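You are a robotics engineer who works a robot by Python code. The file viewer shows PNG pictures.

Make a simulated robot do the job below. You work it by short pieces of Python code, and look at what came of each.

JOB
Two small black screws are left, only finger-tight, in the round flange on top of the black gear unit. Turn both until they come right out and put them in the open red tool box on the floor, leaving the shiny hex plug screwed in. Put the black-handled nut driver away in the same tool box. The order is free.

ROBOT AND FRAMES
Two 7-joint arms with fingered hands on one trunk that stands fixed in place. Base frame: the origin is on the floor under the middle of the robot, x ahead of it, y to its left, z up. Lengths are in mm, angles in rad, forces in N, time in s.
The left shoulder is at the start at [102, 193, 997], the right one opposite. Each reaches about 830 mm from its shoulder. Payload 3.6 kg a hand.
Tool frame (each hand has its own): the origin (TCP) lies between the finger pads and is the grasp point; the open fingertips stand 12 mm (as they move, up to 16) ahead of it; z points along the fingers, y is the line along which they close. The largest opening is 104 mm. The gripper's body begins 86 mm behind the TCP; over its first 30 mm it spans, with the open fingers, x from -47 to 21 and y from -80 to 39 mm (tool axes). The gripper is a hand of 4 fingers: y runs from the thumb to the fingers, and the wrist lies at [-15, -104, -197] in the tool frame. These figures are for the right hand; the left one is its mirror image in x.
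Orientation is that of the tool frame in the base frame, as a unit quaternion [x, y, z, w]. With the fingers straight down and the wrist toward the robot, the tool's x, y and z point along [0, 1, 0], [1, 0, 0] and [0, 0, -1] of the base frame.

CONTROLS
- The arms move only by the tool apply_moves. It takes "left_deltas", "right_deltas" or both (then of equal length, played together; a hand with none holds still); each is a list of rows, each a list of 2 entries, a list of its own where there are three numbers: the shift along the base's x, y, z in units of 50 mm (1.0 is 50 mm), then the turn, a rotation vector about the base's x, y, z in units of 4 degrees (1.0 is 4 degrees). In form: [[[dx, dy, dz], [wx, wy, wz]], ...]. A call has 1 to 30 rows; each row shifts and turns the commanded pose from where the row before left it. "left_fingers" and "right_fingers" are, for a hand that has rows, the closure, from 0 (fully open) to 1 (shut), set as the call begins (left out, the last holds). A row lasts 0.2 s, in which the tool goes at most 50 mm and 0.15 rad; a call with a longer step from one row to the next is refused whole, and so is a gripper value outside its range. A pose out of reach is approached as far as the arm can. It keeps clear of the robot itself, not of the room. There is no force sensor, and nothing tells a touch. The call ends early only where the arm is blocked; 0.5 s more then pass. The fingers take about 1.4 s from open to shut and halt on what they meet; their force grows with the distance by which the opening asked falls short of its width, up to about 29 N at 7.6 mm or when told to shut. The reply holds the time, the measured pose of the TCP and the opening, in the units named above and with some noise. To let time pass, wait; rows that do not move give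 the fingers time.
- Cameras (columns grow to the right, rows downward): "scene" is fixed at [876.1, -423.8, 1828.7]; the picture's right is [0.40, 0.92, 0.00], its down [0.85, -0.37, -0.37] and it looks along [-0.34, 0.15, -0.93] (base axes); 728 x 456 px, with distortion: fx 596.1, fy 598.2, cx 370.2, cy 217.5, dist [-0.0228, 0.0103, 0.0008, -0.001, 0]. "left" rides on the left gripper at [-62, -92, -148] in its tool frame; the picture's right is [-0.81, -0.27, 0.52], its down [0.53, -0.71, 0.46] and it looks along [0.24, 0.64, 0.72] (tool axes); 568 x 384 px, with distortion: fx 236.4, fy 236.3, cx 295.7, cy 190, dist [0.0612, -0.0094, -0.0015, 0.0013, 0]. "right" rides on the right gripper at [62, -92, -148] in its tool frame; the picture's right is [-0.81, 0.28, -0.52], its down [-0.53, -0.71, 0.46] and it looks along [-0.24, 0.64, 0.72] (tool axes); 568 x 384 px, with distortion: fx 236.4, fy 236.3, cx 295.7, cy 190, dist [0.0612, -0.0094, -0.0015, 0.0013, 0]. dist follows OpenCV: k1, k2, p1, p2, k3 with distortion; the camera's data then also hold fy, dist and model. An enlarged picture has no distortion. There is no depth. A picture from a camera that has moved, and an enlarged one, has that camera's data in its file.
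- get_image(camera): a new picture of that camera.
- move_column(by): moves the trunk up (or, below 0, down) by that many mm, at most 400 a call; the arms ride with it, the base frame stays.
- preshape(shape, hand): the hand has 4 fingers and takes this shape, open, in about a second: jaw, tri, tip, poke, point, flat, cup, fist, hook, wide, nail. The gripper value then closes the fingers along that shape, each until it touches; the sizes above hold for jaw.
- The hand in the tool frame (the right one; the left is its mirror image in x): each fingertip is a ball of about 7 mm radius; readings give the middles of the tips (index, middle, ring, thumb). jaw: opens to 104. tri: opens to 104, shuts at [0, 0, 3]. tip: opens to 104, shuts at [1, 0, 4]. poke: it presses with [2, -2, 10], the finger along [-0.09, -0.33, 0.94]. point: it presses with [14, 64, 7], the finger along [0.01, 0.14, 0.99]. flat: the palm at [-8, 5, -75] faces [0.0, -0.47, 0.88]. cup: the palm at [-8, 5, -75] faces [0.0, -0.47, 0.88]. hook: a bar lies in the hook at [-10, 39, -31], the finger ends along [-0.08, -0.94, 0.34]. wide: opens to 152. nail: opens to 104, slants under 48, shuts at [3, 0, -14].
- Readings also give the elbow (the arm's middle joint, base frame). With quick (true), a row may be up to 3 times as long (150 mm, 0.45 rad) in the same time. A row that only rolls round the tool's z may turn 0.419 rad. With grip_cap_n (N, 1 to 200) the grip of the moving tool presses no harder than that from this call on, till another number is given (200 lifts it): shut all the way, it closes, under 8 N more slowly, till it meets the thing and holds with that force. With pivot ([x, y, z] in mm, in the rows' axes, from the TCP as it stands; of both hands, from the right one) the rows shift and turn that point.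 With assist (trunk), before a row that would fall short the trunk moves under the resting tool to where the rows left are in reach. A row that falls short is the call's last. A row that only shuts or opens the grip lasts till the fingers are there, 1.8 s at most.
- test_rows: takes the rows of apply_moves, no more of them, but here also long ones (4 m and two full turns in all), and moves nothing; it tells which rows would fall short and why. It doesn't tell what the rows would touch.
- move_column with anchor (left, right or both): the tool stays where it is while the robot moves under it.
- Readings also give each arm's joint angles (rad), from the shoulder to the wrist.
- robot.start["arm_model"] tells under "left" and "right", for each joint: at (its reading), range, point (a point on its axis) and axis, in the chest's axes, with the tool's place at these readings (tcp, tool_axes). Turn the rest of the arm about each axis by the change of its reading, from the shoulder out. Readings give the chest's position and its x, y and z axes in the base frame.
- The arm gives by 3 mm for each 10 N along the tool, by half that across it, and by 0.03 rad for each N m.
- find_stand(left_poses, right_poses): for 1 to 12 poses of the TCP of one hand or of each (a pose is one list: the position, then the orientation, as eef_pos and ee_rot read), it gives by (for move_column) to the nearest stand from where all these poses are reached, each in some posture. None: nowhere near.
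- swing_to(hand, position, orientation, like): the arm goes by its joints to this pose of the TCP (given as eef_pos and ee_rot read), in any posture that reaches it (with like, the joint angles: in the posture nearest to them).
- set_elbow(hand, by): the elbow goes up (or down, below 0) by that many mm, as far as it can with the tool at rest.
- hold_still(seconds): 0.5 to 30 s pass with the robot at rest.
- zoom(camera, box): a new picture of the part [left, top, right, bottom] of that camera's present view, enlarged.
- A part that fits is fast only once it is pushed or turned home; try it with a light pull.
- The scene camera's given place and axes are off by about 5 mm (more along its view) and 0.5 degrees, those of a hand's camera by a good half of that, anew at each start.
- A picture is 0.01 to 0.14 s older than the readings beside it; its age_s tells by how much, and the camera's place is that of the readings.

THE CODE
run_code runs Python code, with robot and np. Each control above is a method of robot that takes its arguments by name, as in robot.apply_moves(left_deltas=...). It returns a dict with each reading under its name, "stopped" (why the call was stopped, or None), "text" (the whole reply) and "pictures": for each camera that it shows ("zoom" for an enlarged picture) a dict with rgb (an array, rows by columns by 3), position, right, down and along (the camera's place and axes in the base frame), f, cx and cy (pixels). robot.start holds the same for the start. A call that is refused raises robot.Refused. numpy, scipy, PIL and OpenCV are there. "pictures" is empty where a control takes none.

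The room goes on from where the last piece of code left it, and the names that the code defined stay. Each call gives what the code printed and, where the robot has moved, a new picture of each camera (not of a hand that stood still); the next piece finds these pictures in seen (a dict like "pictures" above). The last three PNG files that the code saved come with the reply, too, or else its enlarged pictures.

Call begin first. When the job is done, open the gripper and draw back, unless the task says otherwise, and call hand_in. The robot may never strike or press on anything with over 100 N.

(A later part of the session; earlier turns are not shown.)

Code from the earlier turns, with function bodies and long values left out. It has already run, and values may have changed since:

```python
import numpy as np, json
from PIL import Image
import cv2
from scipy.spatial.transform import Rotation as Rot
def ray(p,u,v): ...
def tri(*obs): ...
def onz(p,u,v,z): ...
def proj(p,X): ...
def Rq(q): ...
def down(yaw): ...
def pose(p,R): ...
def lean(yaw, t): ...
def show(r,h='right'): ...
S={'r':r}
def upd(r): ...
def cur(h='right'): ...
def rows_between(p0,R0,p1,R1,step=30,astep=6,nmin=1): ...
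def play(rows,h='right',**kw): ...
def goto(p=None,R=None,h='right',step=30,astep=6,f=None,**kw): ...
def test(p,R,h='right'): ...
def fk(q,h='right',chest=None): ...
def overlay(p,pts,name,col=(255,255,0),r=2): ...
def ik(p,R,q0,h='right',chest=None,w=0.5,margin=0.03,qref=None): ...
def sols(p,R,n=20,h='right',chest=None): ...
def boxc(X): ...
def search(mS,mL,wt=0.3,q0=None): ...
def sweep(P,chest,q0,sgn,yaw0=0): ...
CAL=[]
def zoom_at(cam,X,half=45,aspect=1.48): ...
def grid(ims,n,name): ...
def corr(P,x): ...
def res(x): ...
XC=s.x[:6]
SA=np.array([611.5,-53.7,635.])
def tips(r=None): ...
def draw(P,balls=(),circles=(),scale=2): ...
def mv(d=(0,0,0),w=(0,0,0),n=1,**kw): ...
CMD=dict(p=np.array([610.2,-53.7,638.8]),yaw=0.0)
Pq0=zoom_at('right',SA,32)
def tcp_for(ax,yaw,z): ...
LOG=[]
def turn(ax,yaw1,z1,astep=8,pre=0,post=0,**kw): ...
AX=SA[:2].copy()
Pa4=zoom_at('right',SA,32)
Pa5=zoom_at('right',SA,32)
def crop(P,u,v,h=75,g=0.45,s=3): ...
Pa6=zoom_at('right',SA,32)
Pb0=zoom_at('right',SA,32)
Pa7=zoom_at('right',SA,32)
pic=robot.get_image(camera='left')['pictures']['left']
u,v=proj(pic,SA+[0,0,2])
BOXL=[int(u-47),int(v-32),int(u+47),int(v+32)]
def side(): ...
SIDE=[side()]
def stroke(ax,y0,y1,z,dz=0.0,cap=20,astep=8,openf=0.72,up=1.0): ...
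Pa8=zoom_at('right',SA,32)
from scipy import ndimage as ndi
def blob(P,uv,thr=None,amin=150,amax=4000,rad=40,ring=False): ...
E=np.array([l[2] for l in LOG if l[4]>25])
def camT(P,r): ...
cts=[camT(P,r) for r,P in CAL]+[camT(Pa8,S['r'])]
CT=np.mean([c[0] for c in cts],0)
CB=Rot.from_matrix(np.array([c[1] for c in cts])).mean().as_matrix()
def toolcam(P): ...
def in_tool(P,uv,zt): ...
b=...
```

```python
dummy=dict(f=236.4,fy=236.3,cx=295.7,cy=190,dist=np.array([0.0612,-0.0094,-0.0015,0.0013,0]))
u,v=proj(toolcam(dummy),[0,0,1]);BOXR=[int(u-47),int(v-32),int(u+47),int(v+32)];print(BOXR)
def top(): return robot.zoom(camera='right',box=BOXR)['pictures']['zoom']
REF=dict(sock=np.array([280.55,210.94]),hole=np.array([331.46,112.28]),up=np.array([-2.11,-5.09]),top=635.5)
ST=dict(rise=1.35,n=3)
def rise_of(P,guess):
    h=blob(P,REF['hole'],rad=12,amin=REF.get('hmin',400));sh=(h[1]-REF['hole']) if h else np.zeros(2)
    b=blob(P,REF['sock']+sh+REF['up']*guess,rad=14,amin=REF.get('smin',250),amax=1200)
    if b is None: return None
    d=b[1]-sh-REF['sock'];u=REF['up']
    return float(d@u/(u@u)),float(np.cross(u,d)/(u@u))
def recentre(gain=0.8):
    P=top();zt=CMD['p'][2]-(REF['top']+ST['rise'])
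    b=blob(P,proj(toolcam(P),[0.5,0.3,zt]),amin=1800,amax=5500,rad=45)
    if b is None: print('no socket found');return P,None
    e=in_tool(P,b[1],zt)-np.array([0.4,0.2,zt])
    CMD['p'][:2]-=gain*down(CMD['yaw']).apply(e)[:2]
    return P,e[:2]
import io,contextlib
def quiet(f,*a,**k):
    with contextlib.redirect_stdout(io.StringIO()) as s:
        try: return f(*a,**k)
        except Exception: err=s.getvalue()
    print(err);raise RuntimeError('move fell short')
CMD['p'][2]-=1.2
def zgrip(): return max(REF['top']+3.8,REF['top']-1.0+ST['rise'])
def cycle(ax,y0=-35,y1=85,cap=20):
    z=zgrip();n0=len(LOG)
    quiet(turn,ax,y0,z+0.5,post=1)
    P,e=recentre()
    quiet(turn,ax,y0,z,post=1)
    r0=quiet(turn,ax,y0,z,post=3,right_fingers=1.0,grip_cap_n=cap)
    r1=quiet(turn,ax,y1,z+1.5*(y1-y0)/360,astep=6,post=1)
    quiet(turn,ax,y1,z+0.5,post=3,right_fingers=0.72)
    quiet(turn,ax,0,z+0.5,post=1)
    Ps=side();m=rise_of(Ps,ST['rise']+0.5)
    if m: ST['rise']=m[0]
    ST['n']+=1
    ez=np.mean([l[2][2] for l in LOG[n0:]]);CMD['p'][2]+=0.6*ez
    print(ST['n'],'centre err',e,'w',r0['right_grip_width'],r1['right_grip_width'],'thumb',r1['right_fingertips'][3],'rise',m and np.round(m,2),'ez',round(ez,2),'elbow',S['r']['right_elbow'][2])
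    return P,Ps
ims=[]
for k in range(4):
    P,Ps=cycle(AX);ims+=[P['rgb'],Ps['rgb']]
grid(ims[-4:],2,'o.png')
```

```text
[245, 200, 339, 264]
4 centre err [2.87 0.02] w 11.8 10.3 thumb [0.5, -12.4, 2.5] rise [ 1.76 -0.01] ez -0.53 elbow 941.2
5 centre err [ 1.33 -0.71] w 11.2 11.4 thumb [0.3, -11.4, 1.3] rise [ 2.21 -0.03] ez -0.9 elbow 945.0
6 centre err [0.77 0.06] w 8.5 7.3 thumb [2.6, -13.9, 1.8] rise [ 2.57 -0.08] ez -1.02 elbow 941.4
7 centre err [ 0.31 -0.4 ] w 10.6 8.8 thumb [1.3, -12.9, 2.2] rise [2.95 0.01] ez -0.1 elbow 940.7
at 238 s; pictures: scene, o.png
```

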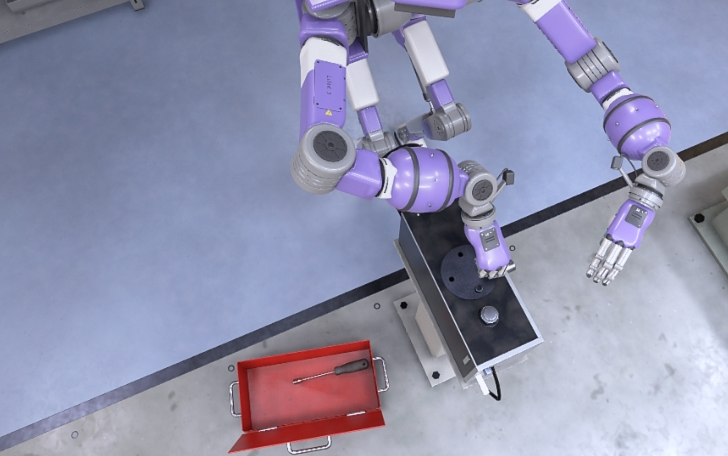

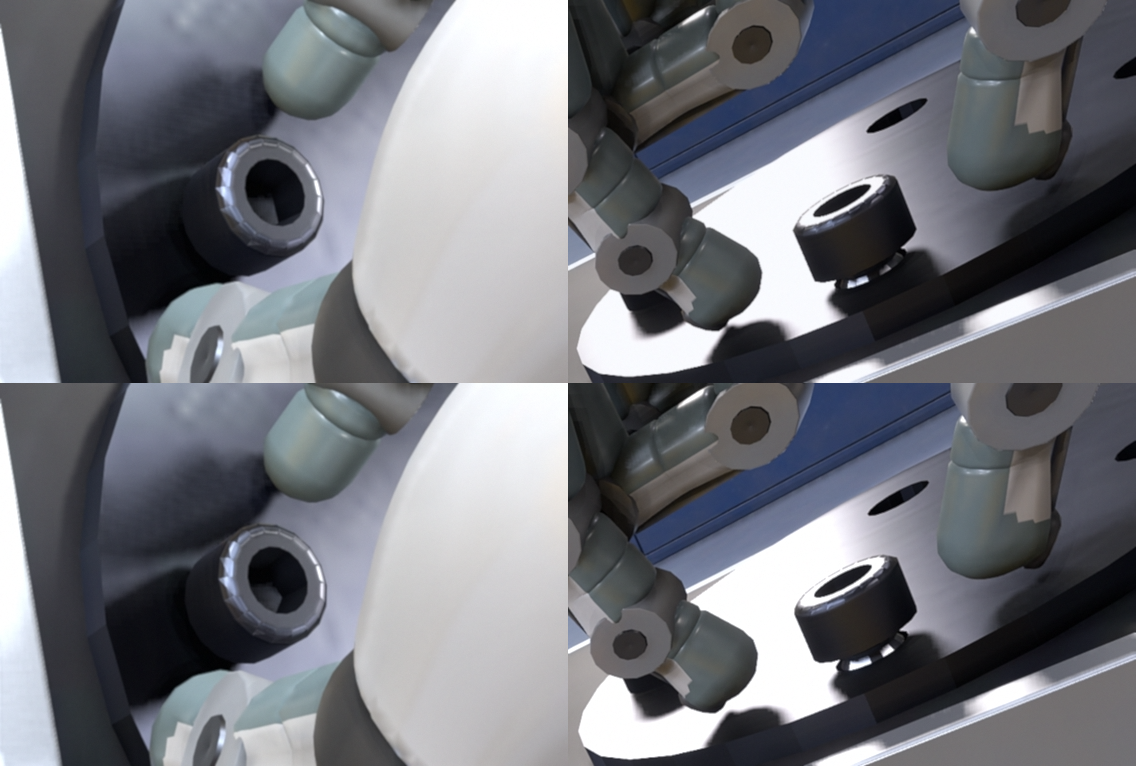

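```python
def shift(Pa,Pb,box):
    a=cv2.cvtColor(Pa['rgb'],cv2.COLOR_RGB2GRAY);b=cv2.cvtColor(Pb['rgb'],cv2.COLOR_RGB2GRAY)
    l,t,rr,bb=box;m=cv2.matchTemplate(b,a[t:bb,l:rr],cv2.TM_CCOEFF_NORMED);_,mx,_,loc=cv2.minMaxLoc(m)
    return np.array([loc[0]-l,loc[1]-t],float),mx
def pull(ax,d=3.5):
    z=CMD['p'][2];y=CMD['yaw'];za=S['r']['right_eef_pos'][2]
    Pa=side();r=quiet(turn,ax,y,z+d,post=2);Pb=side()
    s,mx=shift(Pa,Pb,REF.get('fbox',(230,60,330,170)));u=REF['up']
    return float(s@u/(u@u)),mx,r['right_eef_pos'][2]-za,Pa,Pb
def cycle(ax,y0=-35,y1=85,cap=20):
    z=zgrip();n0=len(LOG)
    quiet(turn,ax,y0,z+0.5,post=1)
    P,e=recentre()
    quiet(turn,ax,y0,z,post=1)
    r0=quiet(turn,ax,y0,z,post=3,right_fingers=1.0,grip_cap_n=cap)
    r1=quiet(turn,ax,y1,z+1.3*(y1-y0)/360,astep=6,post=2)
    pl=pull(ax);ST['n']+=1;ST['pull']=pl
    msg=f"{ST['n']} centre {e} w {r0['right_grip_width']} {r1['right_grip_width']} thumb {r1['right_fingertips'][3]} pull {pl[0]:.1f} ({pl[1]:.2f}) dz {pl[2]:.1f}"
    if pl[0]>ST.get('thr',2.5): print(msg,'FREE?');return True
    quiet(turn,ax,y1,z+0.5,post=0)
    quiet(turn,ax,y1,z+0.5,post=3,right_fingers=0.72)
    quiet(turn,ax,0,z+0.5,post=1)
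    Ps=side();m=rise_of(Ps,ST['rise']+0.4);ST['Ps']=Ps;ST['P']=P
    if m: ST['rise']=m[0]
    ez=np.mean([l[2][2] for l in LOG[n0:] if l[4]>22]);CMD['p'][2]+=0.5*ez
    print(msg,'rise',m and np.round(m,2),'ez',round(ez,2))
    return False
free=cycle(AX)
grid([ST['pull'][3]['rgb'],ST['pull'][4]['rgb']],2,'o.png')
```

```text
8 centre [1.46 0.36] w 10.9 10.7 thumb [1.3, -12.9, 2.0] pull 0.8 (0.99) dz 0.5 rise [ 3.41 -0.01] ez -0.42
at 252 s; pictures: scene, o.png
```

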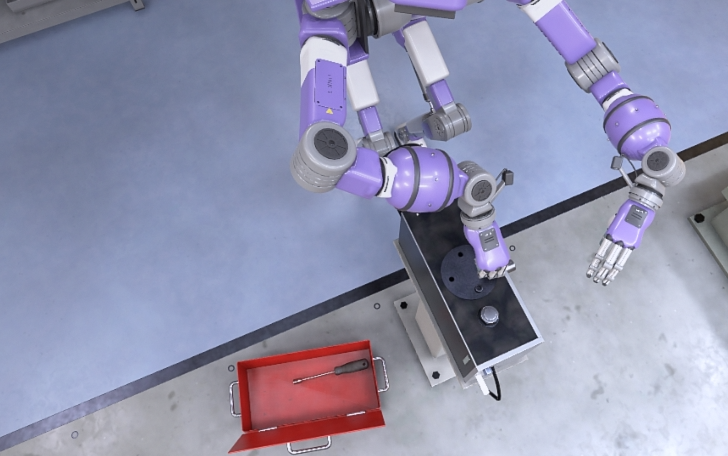

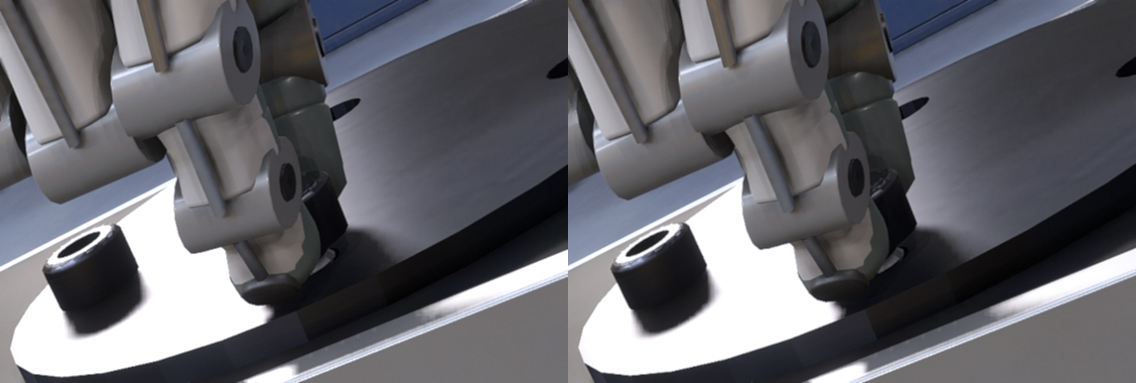

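```python
REF['fbox']=(190,90,300,220)
def run(n,ax):
    for k in range(n):
        r0=ST['rise']
        if cycle(ax): return True
        if ST['rise']-r0<0.1: print('no progress');break
    return False
free=run(8,AX)
grid([ST['pull'][3]['rgb'],ST['pull'][4]['rgb'],ST['P']['rgb'],ST['Ps']['rgb']],2,'o.png')
```

```text
9 centre [ 1.27 -0.73] w 9.6 6.9 thumb [0.9, -13.9, 2.3] pull 0.3 (0.99) dz 0.5 rise [3.89 0.1 ] ez -0.87
10 centre [ 0.23 -0.08] w 9.6 9.3 thumb [-0.5, -13.4, 2.2] pull 0.8 (1.00) dz 0.5 rise [4.31 0.1 ] ez -1.85
11 centre [ 0.78 -1.45] w 10.2 9.3 thumb [-0.7, -13.2, 2.3] pull 0.7 (0.99) dz 0.5 rise [4.75 0.1 ] ez -0.5
12 centre [ 1.94 -1.05] w 9.5 8.7 thumb [-2.1, -13.4, 2.7] pull 0.7 (1.00) dz 0.2 rise [5.29 0.11] ez -0.42
13 centre [0.52 0.48] w 7.0 7.9 thumb [-0.2, -13.3, 3.0] pull 1.0 (0.99) dz 0.4 rise [5.67 0.03] ez -1.39
14 centre [ 1.   -1.19] w 9.9 9.8 thumb [-0.4, -13.3, 2.9] pull 0.8 (1.00) dz 1.6 rise [6.2  0.03] ez -1.47
15 centre [ 0.74 -1.22] w 9.4 4.0 thumb [9.3, 3.7, -1.3] pull 0.4 (0.98) dz 0.9 rise [6.16 0.04] ez 0.33
no progress
at 351 s; pictures: scene, o.png
```

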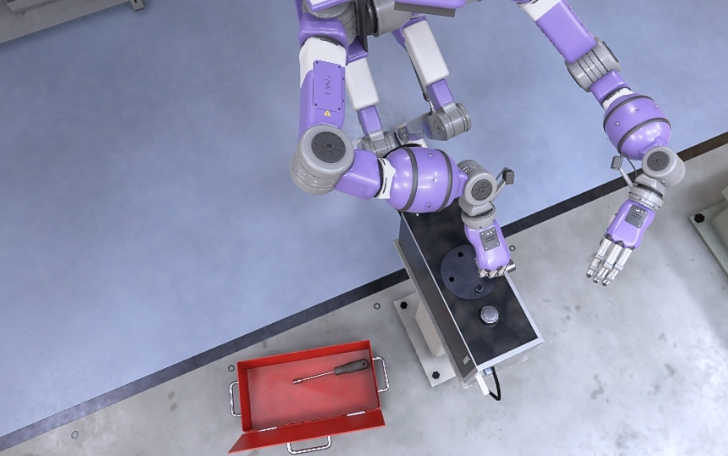

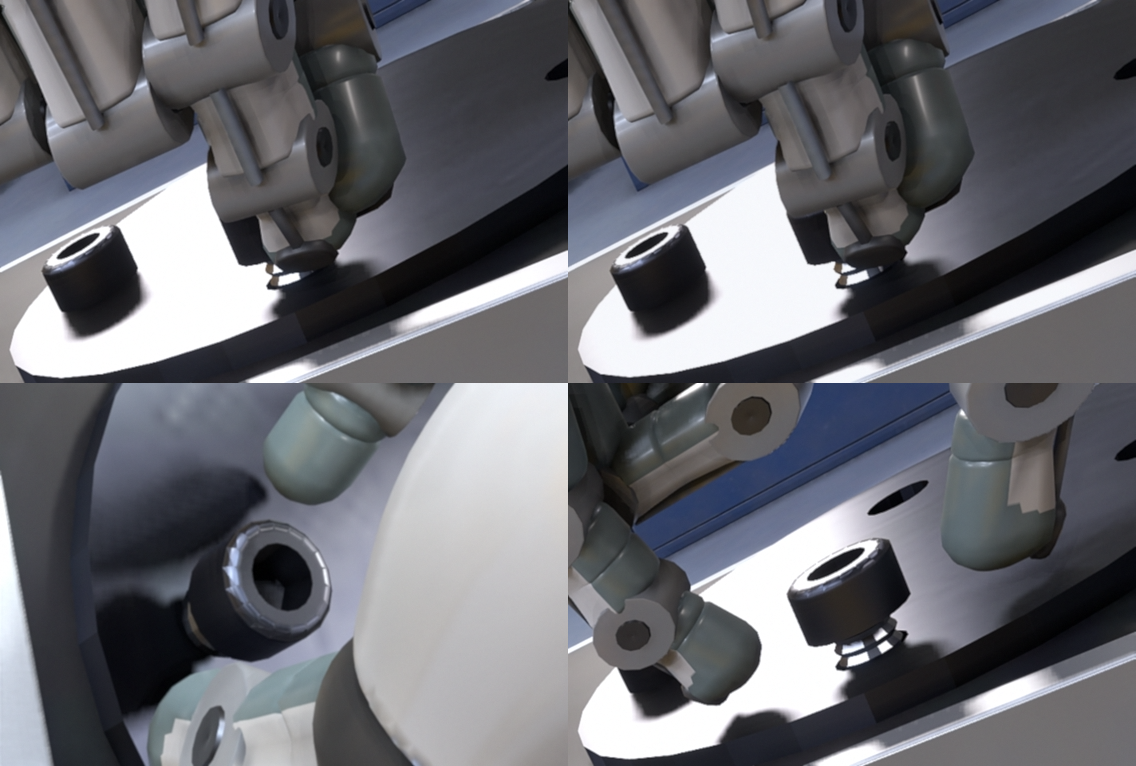

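```python
n0=len(LOG)
free=cycle(AX,cap=14)
for l in LOG[n0:]: print(l[0],l[1],l[2],l[4],l[5][0],l[5][3])
grid([ST['pull'][3]['rgb'],ST['pull'][4]['rgb'],ST['P']['rgb'],ST['Ps']['rgb']],2,'o.png')
```

```text
16 centre [ 0.45 -0.02] w 11.6 6.4 thumb [9.5, 1.8, -1.7] pull 0.2 (0.92) dz 0.0 rise [ 6.17 -0.05] ez -0.74
-35 [611.57 -54.12 641.16] [ 1.63 -0.88  0.14] 28.9 [-0.4, 20.3, 3.8] [-0.6, -22.3, 2.7]
-35 [611.57 -54.12 640.66] [ 0.33 -0.98 -0.36] 28.9 [-0.4, 20.3, 3.8] [-0.6, -22.3, 2.7]
-35 [611.57 -54.12 640.66] [ 0.23 -0.98 -0.76] 11.6 [0.2, 10.9, 4.9] [-1.4, -14.3, 3.0]
85 [611.83 -53.43 641.1 ] [-2.93  4.73  0.6 ] 6.4 [4.2, 6.9, 3.4] [9.5, 1.8, -1.7]
85 [611.83 -53.43 644.6 ] [-1.83  3.13 -2.9 ] 6.0 [4.2, 6.9, 3.4] [9.5, 1.8, -1.7]
85 [611.83 -53.43 641.16] [-1.83  3.03  0.04] 6.0 [4.2, 6.9, 3.4] [9.5, 1.8, -1.7]
85 [611.83 -53.43 641.16] [ 1.27 -0.87 -1.86] 29.6 [0.5, 21.3, 3.9] [0.4, -23.4, 3.1]
0 [611.8  -54.   641.16] [ 0.8  -1.1  -0.86] 29.6 [0.5, 21.3, 3.9] [0.4, -23.4, 3.1]
at 365 s; pictures: scene, o.png
```

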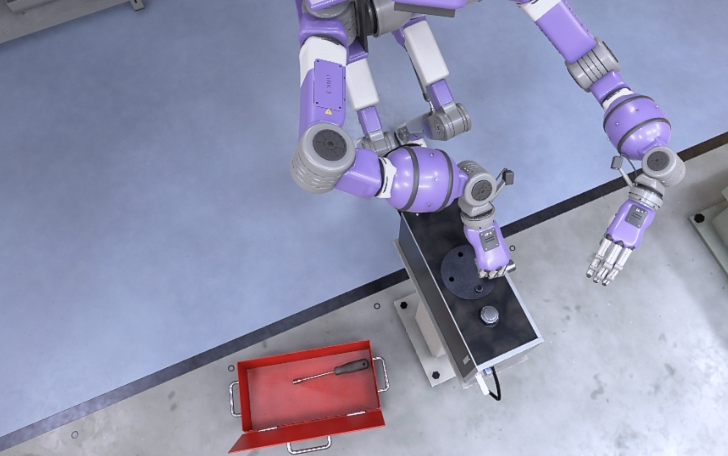

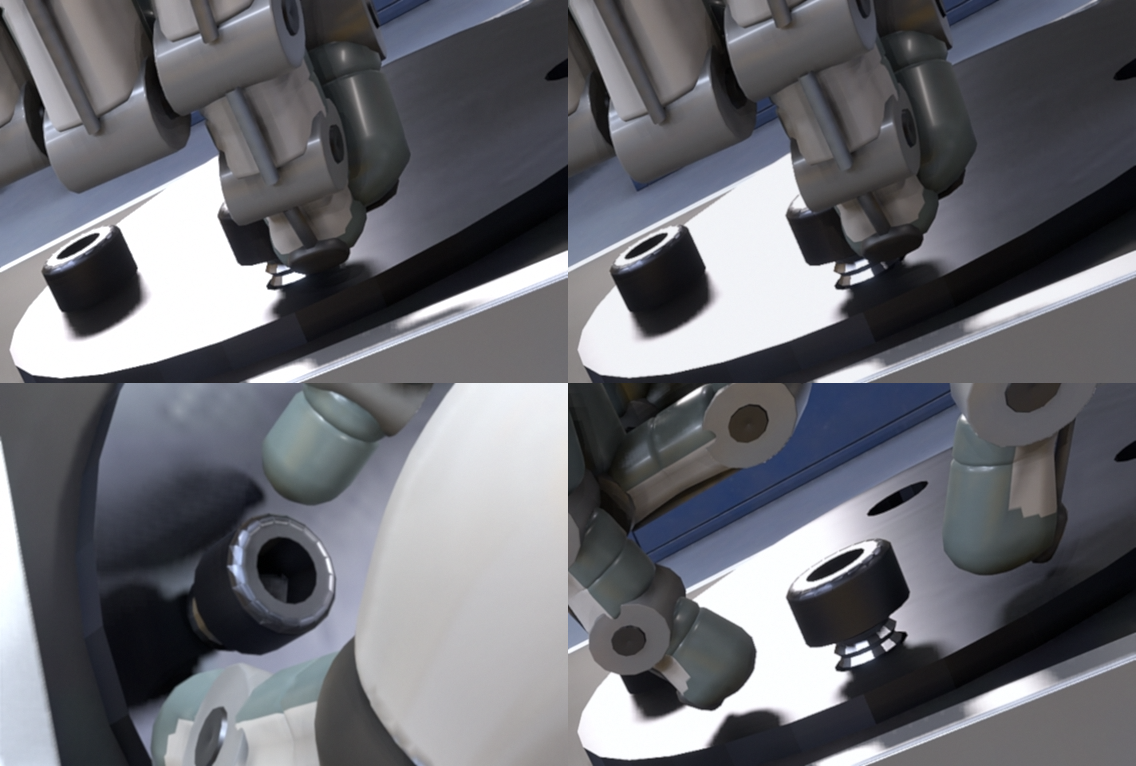

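```python
P,e=recentre();print(e)
z=zgrip()
r=turn(AX,0,z,post=1)
r=turn(AX,0,z,post=4,right_fingers=1.0,grip_cap_n=14);A0=side();T0=top()
r=turn(AX,0,z+3,post=2);A1=side()
r=turn(AX,0,z+6,post=2);A2=side();T2=top()
print(rise_of(A0,6.2),rise_of(A1,7),rise_of(A2,8))
grid([A0['rgb'],T0['rgb'],A1['rgb'],A2['rgb']],2,'o.png')
```

```text
[1.02 0.1 ]
yaw 0 z 640.7 err [ 0.9   0.4  -0.27] [ 0.24  0.24 -0.73] w 29.6 [0.5, 21.3, 3.9] [-9.0, -4.2, -46.7] [0.4, -23.4, 3.1] q1 2.421  
yaw 0 z 640.7 err [ 0.7   0.   -0.17] [ 0.16  0.32 -0.73] w 12.3 [1.8, 12.5, 4.5] [-8.2, -2.3, -58.1] [1.6, -13.9, 3.1] q1 2.421  
yaw 0 z 643.7 err [-0.1   0.2  -3.77] [ 0.16  0.32 -0.73] w 11.0 [1.8, 12.5, 4.5] [-8.6, -2.6, -59.8] [1.6, -13.9, 3.1] q1 2.423  
yaw 0 z 646.7 err [ 0.9   0.   -4.87] [ 0.08  0.41 -0.97] w 10.7 [1.8, 12.5, 4.5] [-8.6, -2.6, -59.8] [1.6, -13.9, 3.1] q1 2.424  
(5.9454325778777095, -0.17098345776107982) (6.016598474427058, 0.06350503002421976) (6.228787934068205, 0.2855244526445589)
at 369 s; pictures: scene, right, o.png
```

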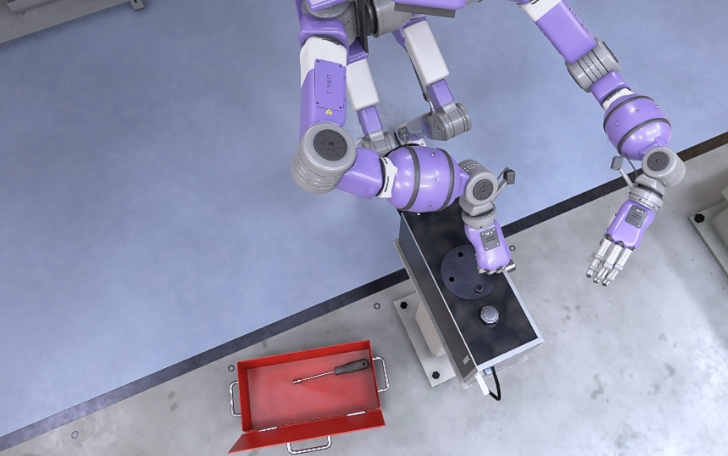

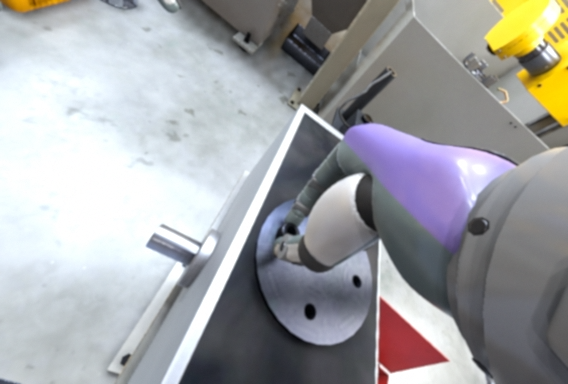

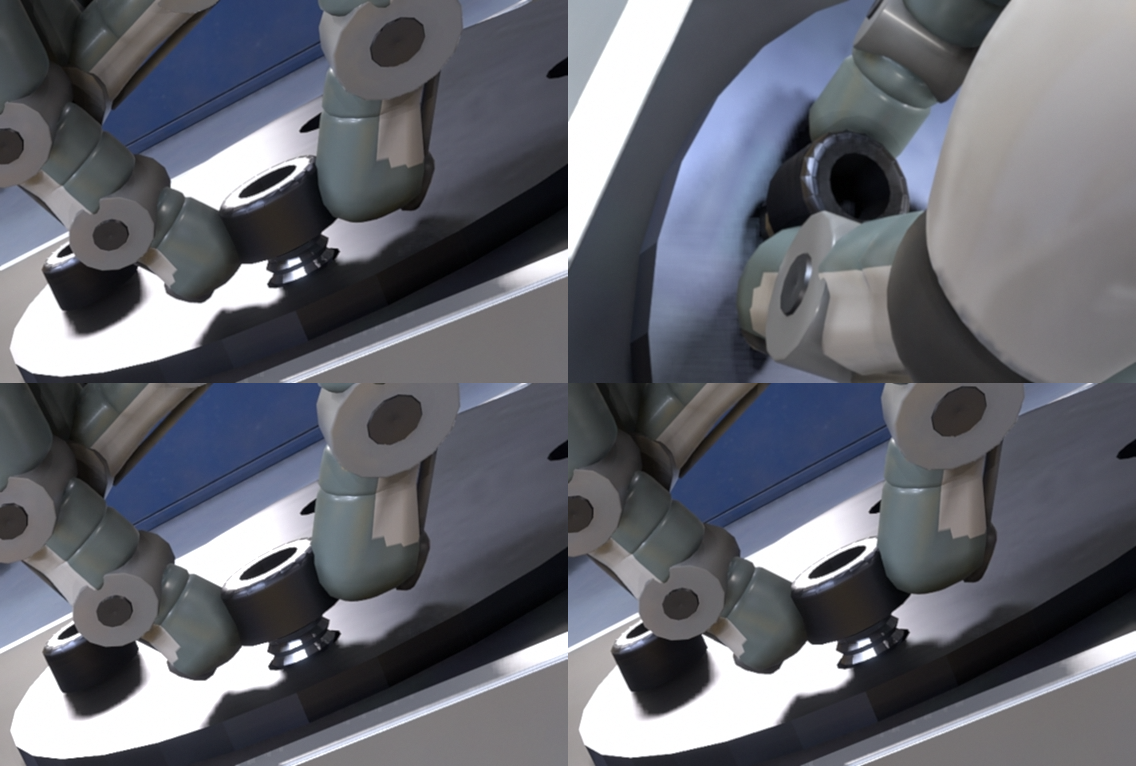

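```python
r=turn(AX,0,z+1,post=1)
r=turn(AX,0,z+1,post=3,right_fingers=0.72)
OFF=np.array([1.3,-0.3,0.])
r=turn(AX,-20,z+1,post=1);Tb=top()
r=turn(AX,-20,z+1,post=4,right_fingers=1.0,grip_cap_n=20)
ims=[Tb['rgb'],top()['rgb']]
for y in (-10,0,10,20):
    r=turn(AX,y,z+1,astep=4,post=1);ims.append(top()['rgb'])
    if r['right_fingertips'][3][0]>6: break
Sx=side()
grid(ims,2,'o.png');Image.fromarray(Sx['rgb']).save('o2.png');print(rise_of(Sx,6.2))
```

```text
yaw 0 z 641.7 err [ 1.1  -1.3  -0.47] [ 0.24  0.24 -0.97] w 10.8 [0.7, 11.5, 4.5] [-8.6, -2.6, -59.8] [1.6, -13.9, 3.1] q1 2.419  
yaw 0 z 641.7 err [ 0.9  -1.5  -0.57] [ 0.16  0.32 -0.89] w 27.6 [-0.1, 21.2, 4.2] [-7.4, -3.6, -47.5] [0.6, -22.8, 3.2] q1 2.419  
yaw -20 z 641.7 err [-0.14  0.72 -0.97] [-0.16  0.03 -0.78] w 27.6 [-0.1, 21.2, 4.2] [-7.4, -3.6, -47.5] [0.6, -22.8, 3.2] q1 2.403  
yaw -20 z 641.7 err [-0.24  0.42 -1.47] [-0.25 -0.04 -0.62] w 8.5 [0.6, 11.6, 3.9] [-7.9, -2.9, -56.1] [-0.4, -12.4, 3.6] q1 2.403  
yaw -10 z 641.7 err [-0.17 -0.87 -0.97] [-0.31  0.19 -0.71] w 8.6 [0.6, 11.6, 3.9] [-8.7, -2.1, -58.9] [1.7, -12.7, 2.8] q1 2.409  
yaw 0 z 641.7 err [ 0.5  -2.3   0.33] [-0.32  0.32 -1.13] w 8.0 [1.1, 11.0, 3.1] [-8.7, -2.1, -58.9] [3.6, -13.6, 2.1] q1 2.433  
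yaw 10 z 641.7 err [-1.12 -1.87  0.53] [-0.26  0.22 -0.92] w 8.3 [1.1, 11.0, 3.1] [-8.7, -2.1, -58.9] [3.6, -12.7, 2.7] q1 2.435  
yaw 20 z 641.7 err [ 0.07 -0.58 -0.27] [ 0.03 -0.16 -0.62] w 7.9 [1.1, 11.0, 3.1] [-8.7, -2.1, -58.9] [1.5, -13.0, 3.6] q1 2.44  
(5.962307982836503, -0.2184986957452197)
at 379 s; pictures: scene, right, o.png, o2.png
```

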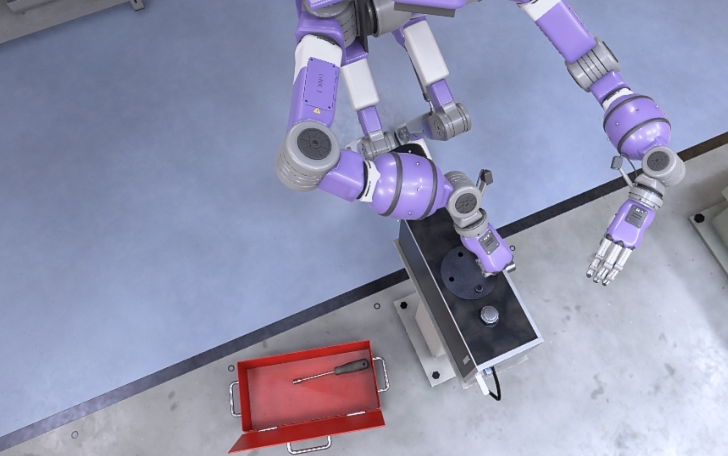

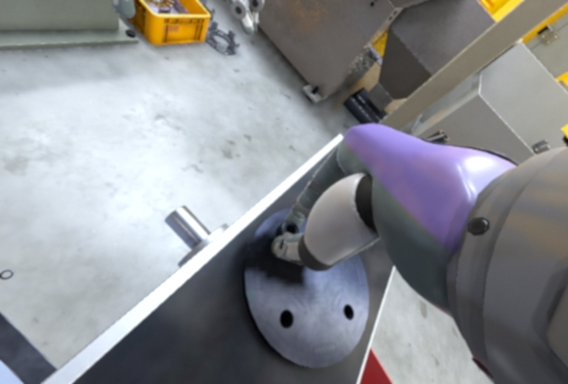

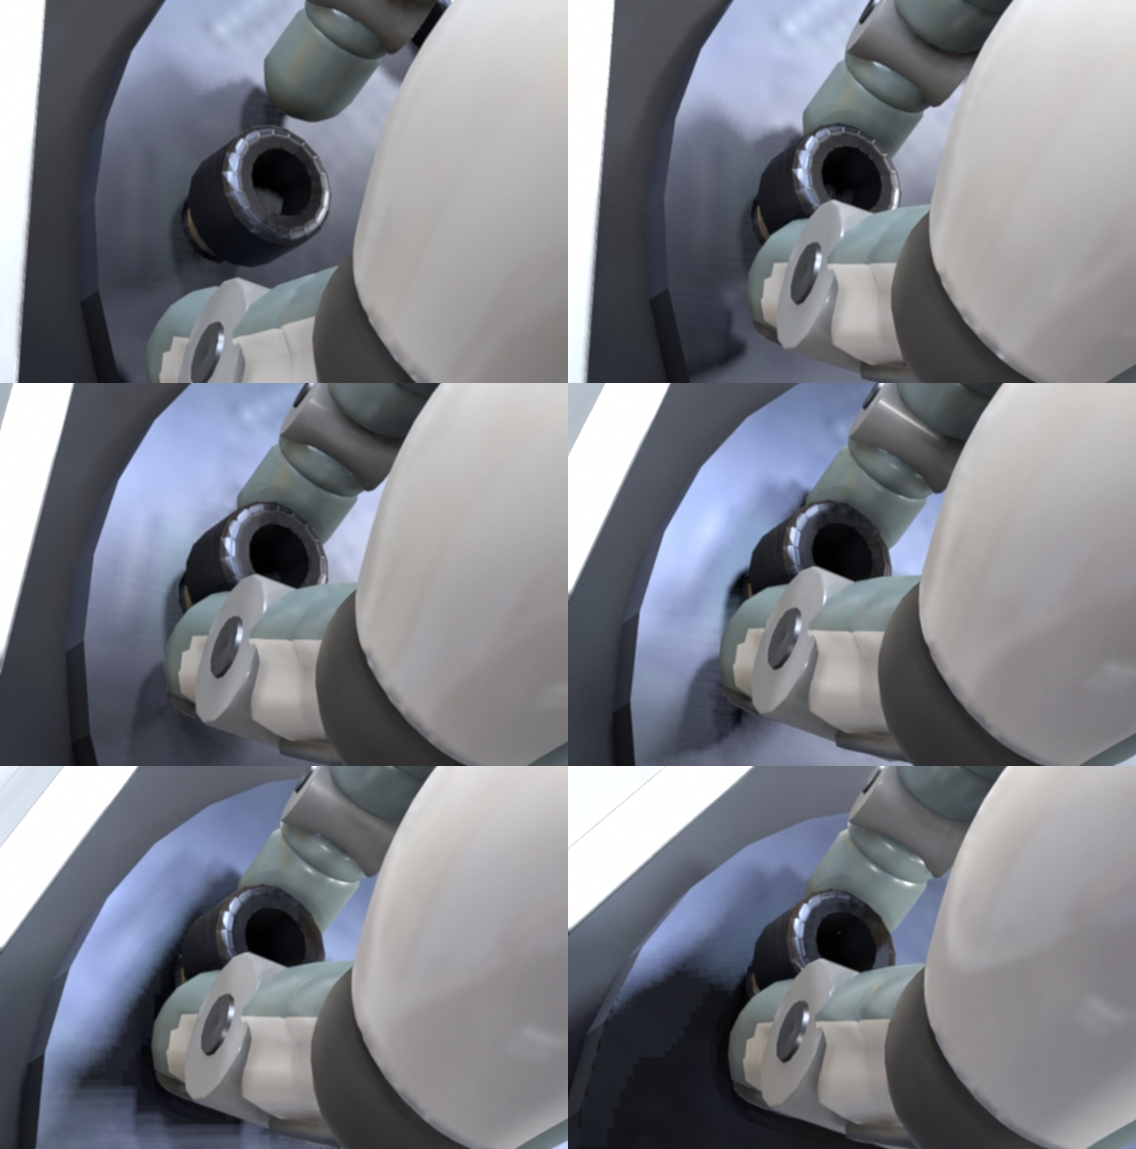

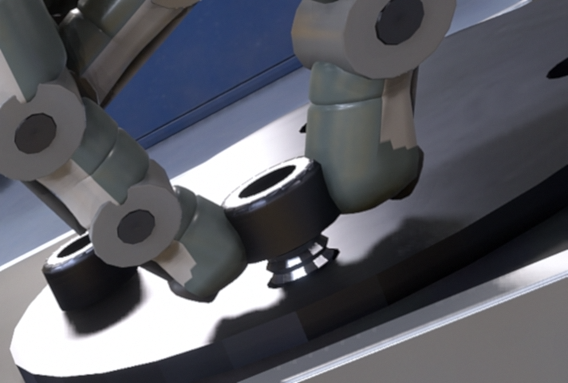

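```python
for y in (40,60,85):
    r=turn(AX,y,z+1.2,astep=4,post=1)
    if r['right_fingertips'][3][0]>6: break
pl=pull(AX);print(pl[:3])
if pl[0]<2.5:
    r=turn(AX,CMD['yaw'],z+1,post=0);r=turn(AX,CMD['yaw'],z+1,post=3,right_fingers=0.72);r=turn(AX,0,z+1,post=1)
    Ps=side();print(rise_of(Ps,6.5))
    grid([pl[3]['rgb'],pl[4]['rgb'],top()['rgb'],Ps['rgb']],2,'o.png')
else: grid([pl[3]['rgb'],pl[4]['rgb']],2,'o.png')
```

```text
yaw 40 z 641.9 err [ 0.63 -1.1  -0.37] [-0.31  0.15 -0.67] w 8.1 [1.1, 11.0, 3.1] [-8.7, -2.1, -58.9] [1.0, -12.9, 2.2] q1 2.503  
yaw 60 z 641.9 err [ 0.32 -0.61 -0.17] [-0.25 -0.05 -0.85] w 8.4 [1.1, 11.0, 3.1] [-8.7, -2.1, -58.9] [-0.6, -13.5, 3.5] q1 2.438  
yaw 85 z 641.9 err [ 0.88 -1.39 -0.57] [-0.01 -0.34 -1.07] w 8.4 [1.1, 11.0, 3.1] [-8.7, -2.1, -58.9] [-0.8, -13.1, 2.5] q1 2.251  
(0.7687696391986878, 0.9902330040931702, 1.2000000000000455)
yaw 85 z 641.7 err [ 0.18 -0.79 -0.47] [-0.12 -0.11 -0.84] w 8.4 [1.1, 11.0, 3.1] [-8.7, -2.1, -58.9] [-0.8, -13.1, 2.5] q1 2.269  
yaw 85 z 641.7 err [ 0.28 -0.79 -0.47] [-0.12 -0.11 -0.62] w 27.9 [0.2, 21.8, 4.2] [-9.4, -3.5, -47.9] [0.2, -22.1, 3.5] q1 2.269  
yaw 0 z 641.7 err [ 0.3  -0.5  -1.67] [ 0.08  0.24 -0.81] w 27.9 [0.2, 21.8, 4.2] [-9.4, -3.5, -47.9] [0.2, -22.1, 3.5] q1 2.456  
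(6.568129515797294, 0.0403807053274646)
at 390 s; pictures: scene, right, o.png
```

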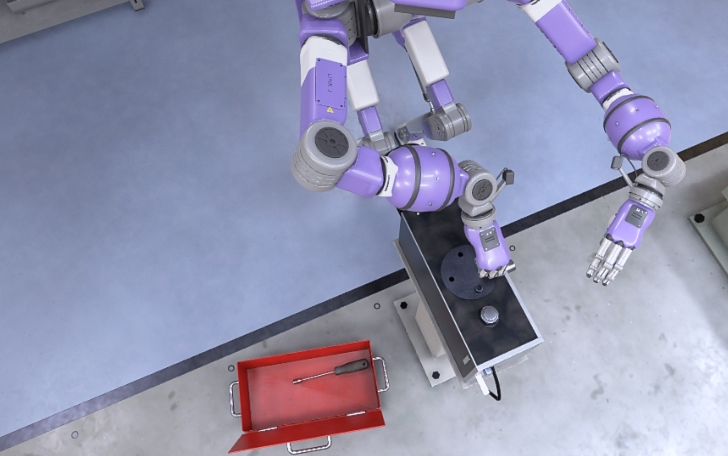

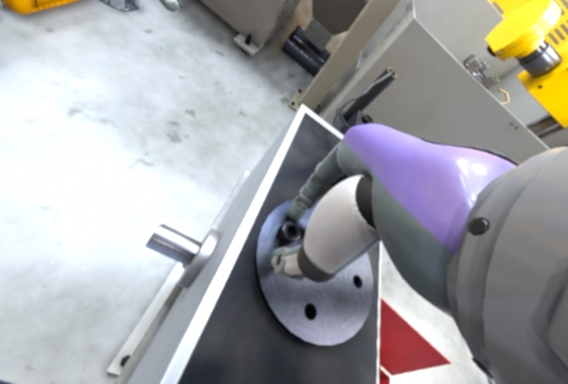

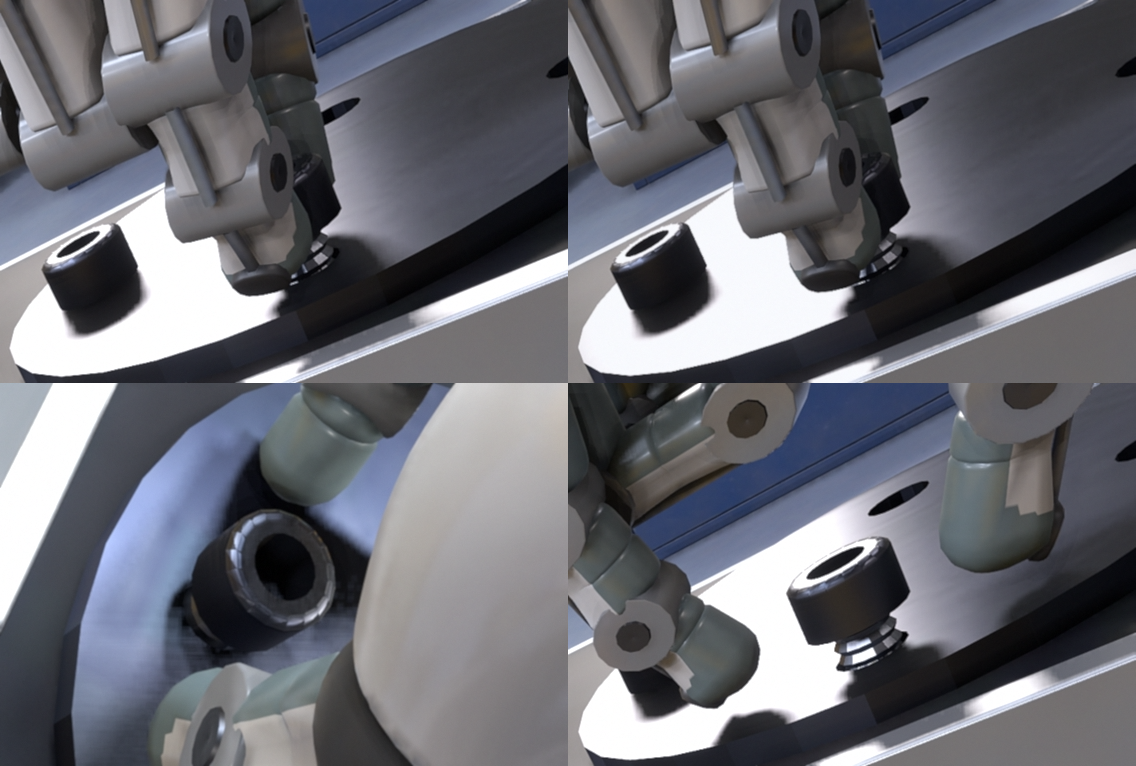

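```python
ST['rise']=6.57
def recentre(gain=0.8):
    P=top();zt=CMD['p'][2]-0.5-(REF['top']+ST['rise'])
    tgt=np.array([OFF[0],0.0,zt])
    b=blob(P,proj(toolcam(P),tgt),amin=1800,amax=5500,rad=45)
    if b is None: print('no socket found');return P,None
    e=in_tool(P,b[1],zt)-tgt
    CMD['p'][:2]-=gain*down(CMD['yaw']).apply(e)[:2]
    return P,e[:2]
def zgrip(): return max(REF['top']+3.8,REF['top']+ST['rise'])
def cycle(ax,y0=-35,y1=85,cap=20):
    z=zgrip();n0=len(LOG)
    quiet(turn,ax,y0,z+0.5,post=1)
    P,e=recentre()
    quiet(turn,ax,y0,z,post=1)
    r0=quiet(turn,ax,y0,z,post=4,right_fingers=1.0,grip_cap_n=cap)
    th=[];ok=True
    for y,a in ((y0+20,4),(y0+45,5),(y1,6)):
        r1=quiet(turn,ax,y,z+1.3*(y-y0)/360,astep=a,post=2 if y==y1 else 0);th.append(r1['right_fingertips'][3][0])
        if abs(th[-1])>6.5: ok=False;break
    ST['n']+=1
    msg=f"{ST['n']} centre {e} w {r0['right_grip_width']} {r1['right_grip_width']} thumb {th}"
    if ok:
        pl=pull(ax);ST['pull']=pl;msg+=f" pull {pl[0]:.1f} ({pl[1]:.2f}) dz {pl[2]:.1f}"
        if pl[0]>ST.get('thr',2.3): print(msg,'FREE?');return True
    y=CMD['yaw']
    quiet(turn,ax,y,z+0.5,post=0)
    quiet(turn,ax,y,z+0.5,post=3,right_fingers=0.72)
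    quiet(turn,ax,0,z+0.5,post=1)
    Ps=side();m=rise_of(Ps,ST['rise']+0.4);ST['Ps']=Ps;ST['P']=P
    if m: ST['rise']=m[0]
    ez=np.mean([l[2][2] for l in LOG[n0:] if l[4]>22]);CMD['p'][2]+=0.5*ez
    print(msg,'rise',m and np.round(m,2),'ez',round(ez,2))
    return False
free=run(8,AX)
grid([ST['pull'][3]['rgb'],ST['pull'][4]['rgb'],ST['P']['rgb'],ST['Ps']['rgb']],2,'o.png')
```

```text
17 centre [ 0.62 -0.29] w 7.1 6.9 thumb [4.7, 3.3, -0.6] pull 0.2 (0.99) dz 0.5 rise [7.08 0.11] ez -0.77
18 centre [0.83 0.99] w 10.7 10.3 thumb [4.8, 3.6, 1.3] pull 0.5 (0.99) dz 0.5 rise [7.43 0.08] ez -0.88
19 centre [ 0.1  -0.58] w 7.4 8.5 thumb [4.1, 3.3, 0.0] pull 0.7 (0.99) dz 0.5 rise [7.99 0.08] ez -0.18
20 centre [0.62 0.76] w 11.8 11.8 thumb [4.3, 2.5, 0.5] pull 0.5 (0.99) dz 0.4 rise [8.53 0.11] ez -1.14
21 centre [0.61 0.13] w 8.8 8.9 thumb [4.5, 2.2, 0.5] pull 0.9 (0.99) dz 1.0 rise [ 8.9  -0.02] ez -0.91
22 centre [0.12 0.12] w 10.5 11.1 thumb [4.2, -4.2, 2.2] pull 3.3 (0.99) dz 3.0 FREE?
at 480 s; pictures: scene, right, o.png
```

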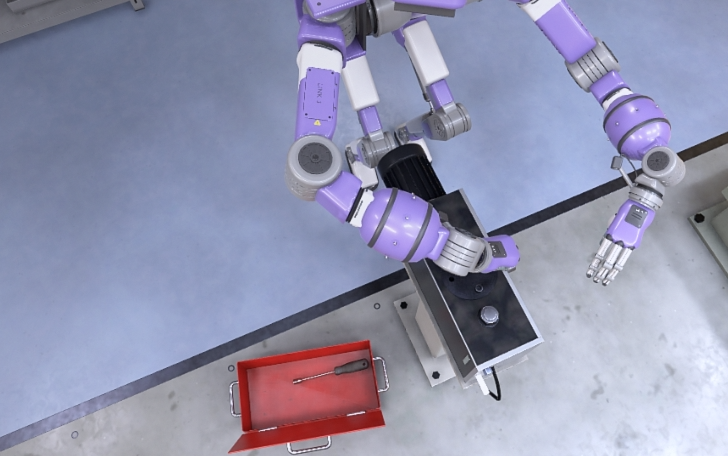

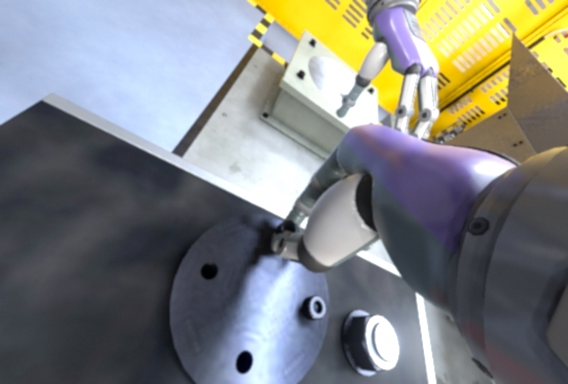

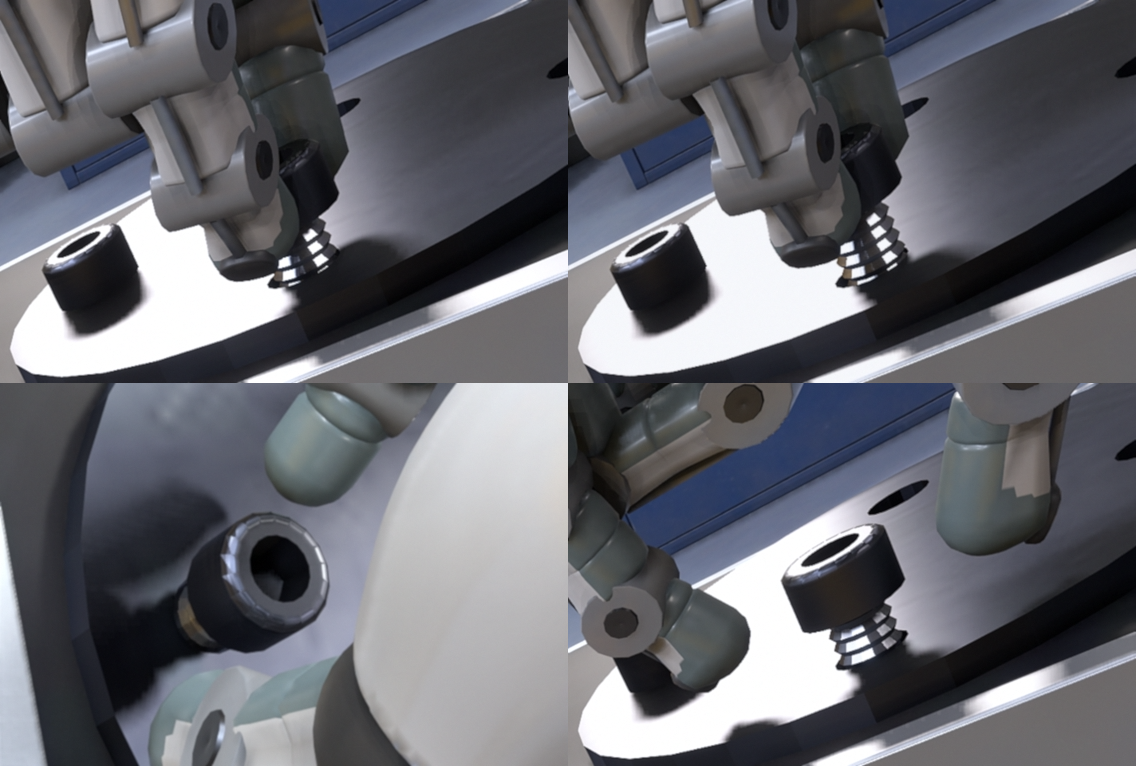

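```python
z=CMD['p'][2];T0=top()
r=turn(AX,85,z,post=4,right_fingers=1.0,grip_cap_n=9);T1=top()
r=turn(AX,85,z+3,post=1);A1=side()
r=turn(AX,85,z+6,post=1);A2=side()
grid([T0['rgb'],T1['rgb'],A1['rgb'],A2['rgb']],2,'o.png')
```

```text
yaw 85 z 648.3 err [ 0.08  0.11 -1.74] [-0.24 -0.33 -0.84] w 12.3 [0.5, 12.4, 3.6] [-7.9, -1.3, -58.8] [-0.4, -12.7, 3.3] q1 2.267  
yaw 85 z 651.3 err [ 1.58 -0.49 -1.14] [-0.24 -0.33 -0.84] w 11.6 [1.3, 12.8, 4.4] [-7.9, -1.3, -58.8] [-0.4, -12.7, 3.3] q1 2.272  
yaw 85 z 654.3 err [ 1.78  0.31 -0.64] [-0.24 -0.33 -0.84] w 11.6 [1.3, 12.8, 4.4] [-7.9, -1.3, -58.8] [-0.4, -12.7, 3.3] q1 2.276
at 483 s; pictures: scene, right, o.png
```

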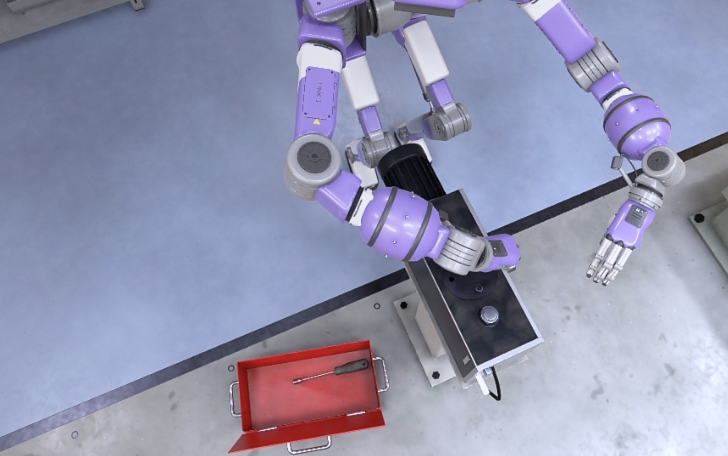

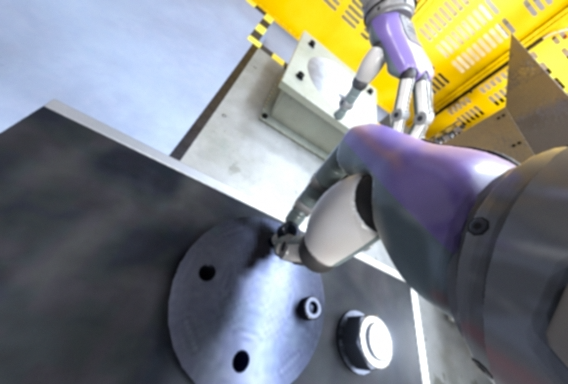

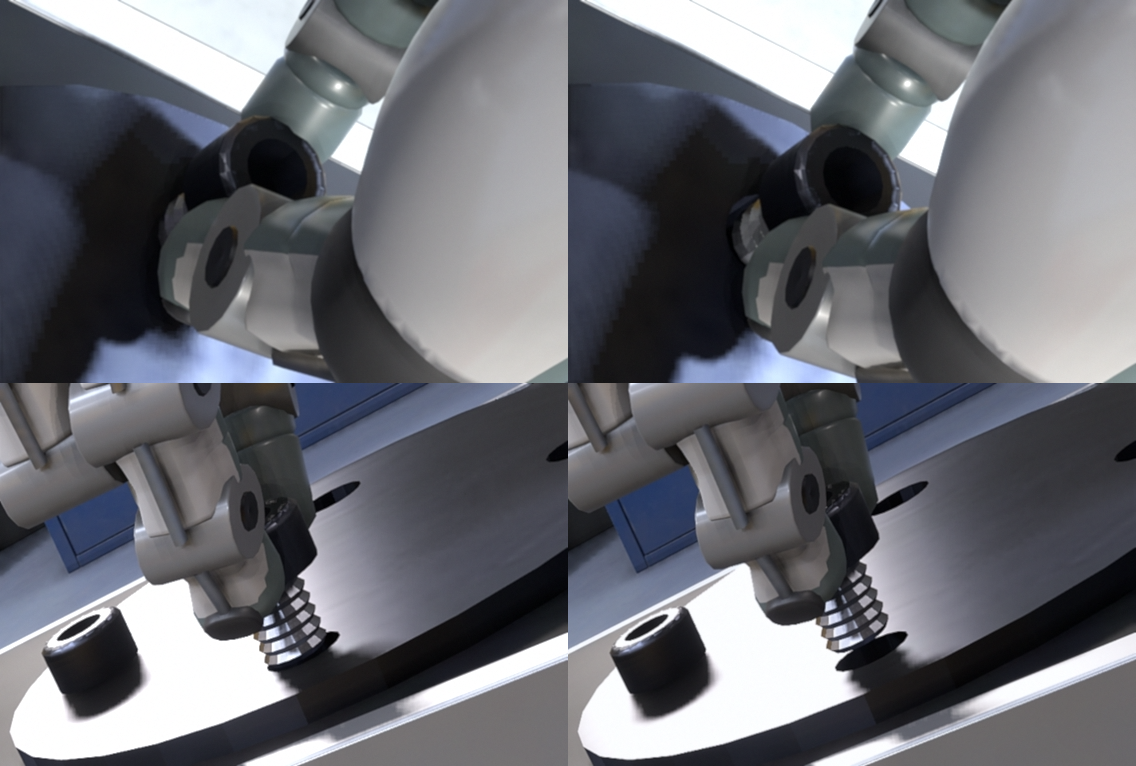

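```python
r=turn(AX,85,665,post=0)
r=mv((0,0,35),n=5);CMD['p'][2]+=35
r=turn(AX,0,700,astep=4,post=1);T0=top();A0=zoom_at('left',CMD['p']-[0,0,8],32)
r=goto([615,-440,700],down(-10),step=15,astep=3);show(r);T1=top()
grid([T0['rgb'],A0['rgb'],T1['rgb']],2,'o.png')
```

```text
yaw 85 z 665 err [ 1.48 -0.29 -0.9 ] [-0.24 -0.33 -0.84] w 11.8 [1.2, 12.1, 4.0] [-7.9, -1.3, -58.8] [0.4, -12.9, 2.4] q1 2.293  
yaw 0 z 700 err [ 1.7 -2.  -1. ] [-0.24 -0.08 -0.81] w 10.9 [1.2, 12.1, 4.0] [-7.9, -1.3, -58.8] [0.8, -13.3, 3.3] q1 2.585  
None t 495.1 right [615.5, -438.2, 698.9] [0.765, 0.644, 0.002, -0.002] w 11.0 [[1.2, 12.1, 4.0], [-7.9, -1.3, -58.8], [-25.9, -3.6, -66.1], [-1.1, -13.0, 2.8]] q [2.524, 1.309, -1.932, 1.606, 1.271, -0.855, 0.611]
at 495 s; pictures: scene, right, o.png
```

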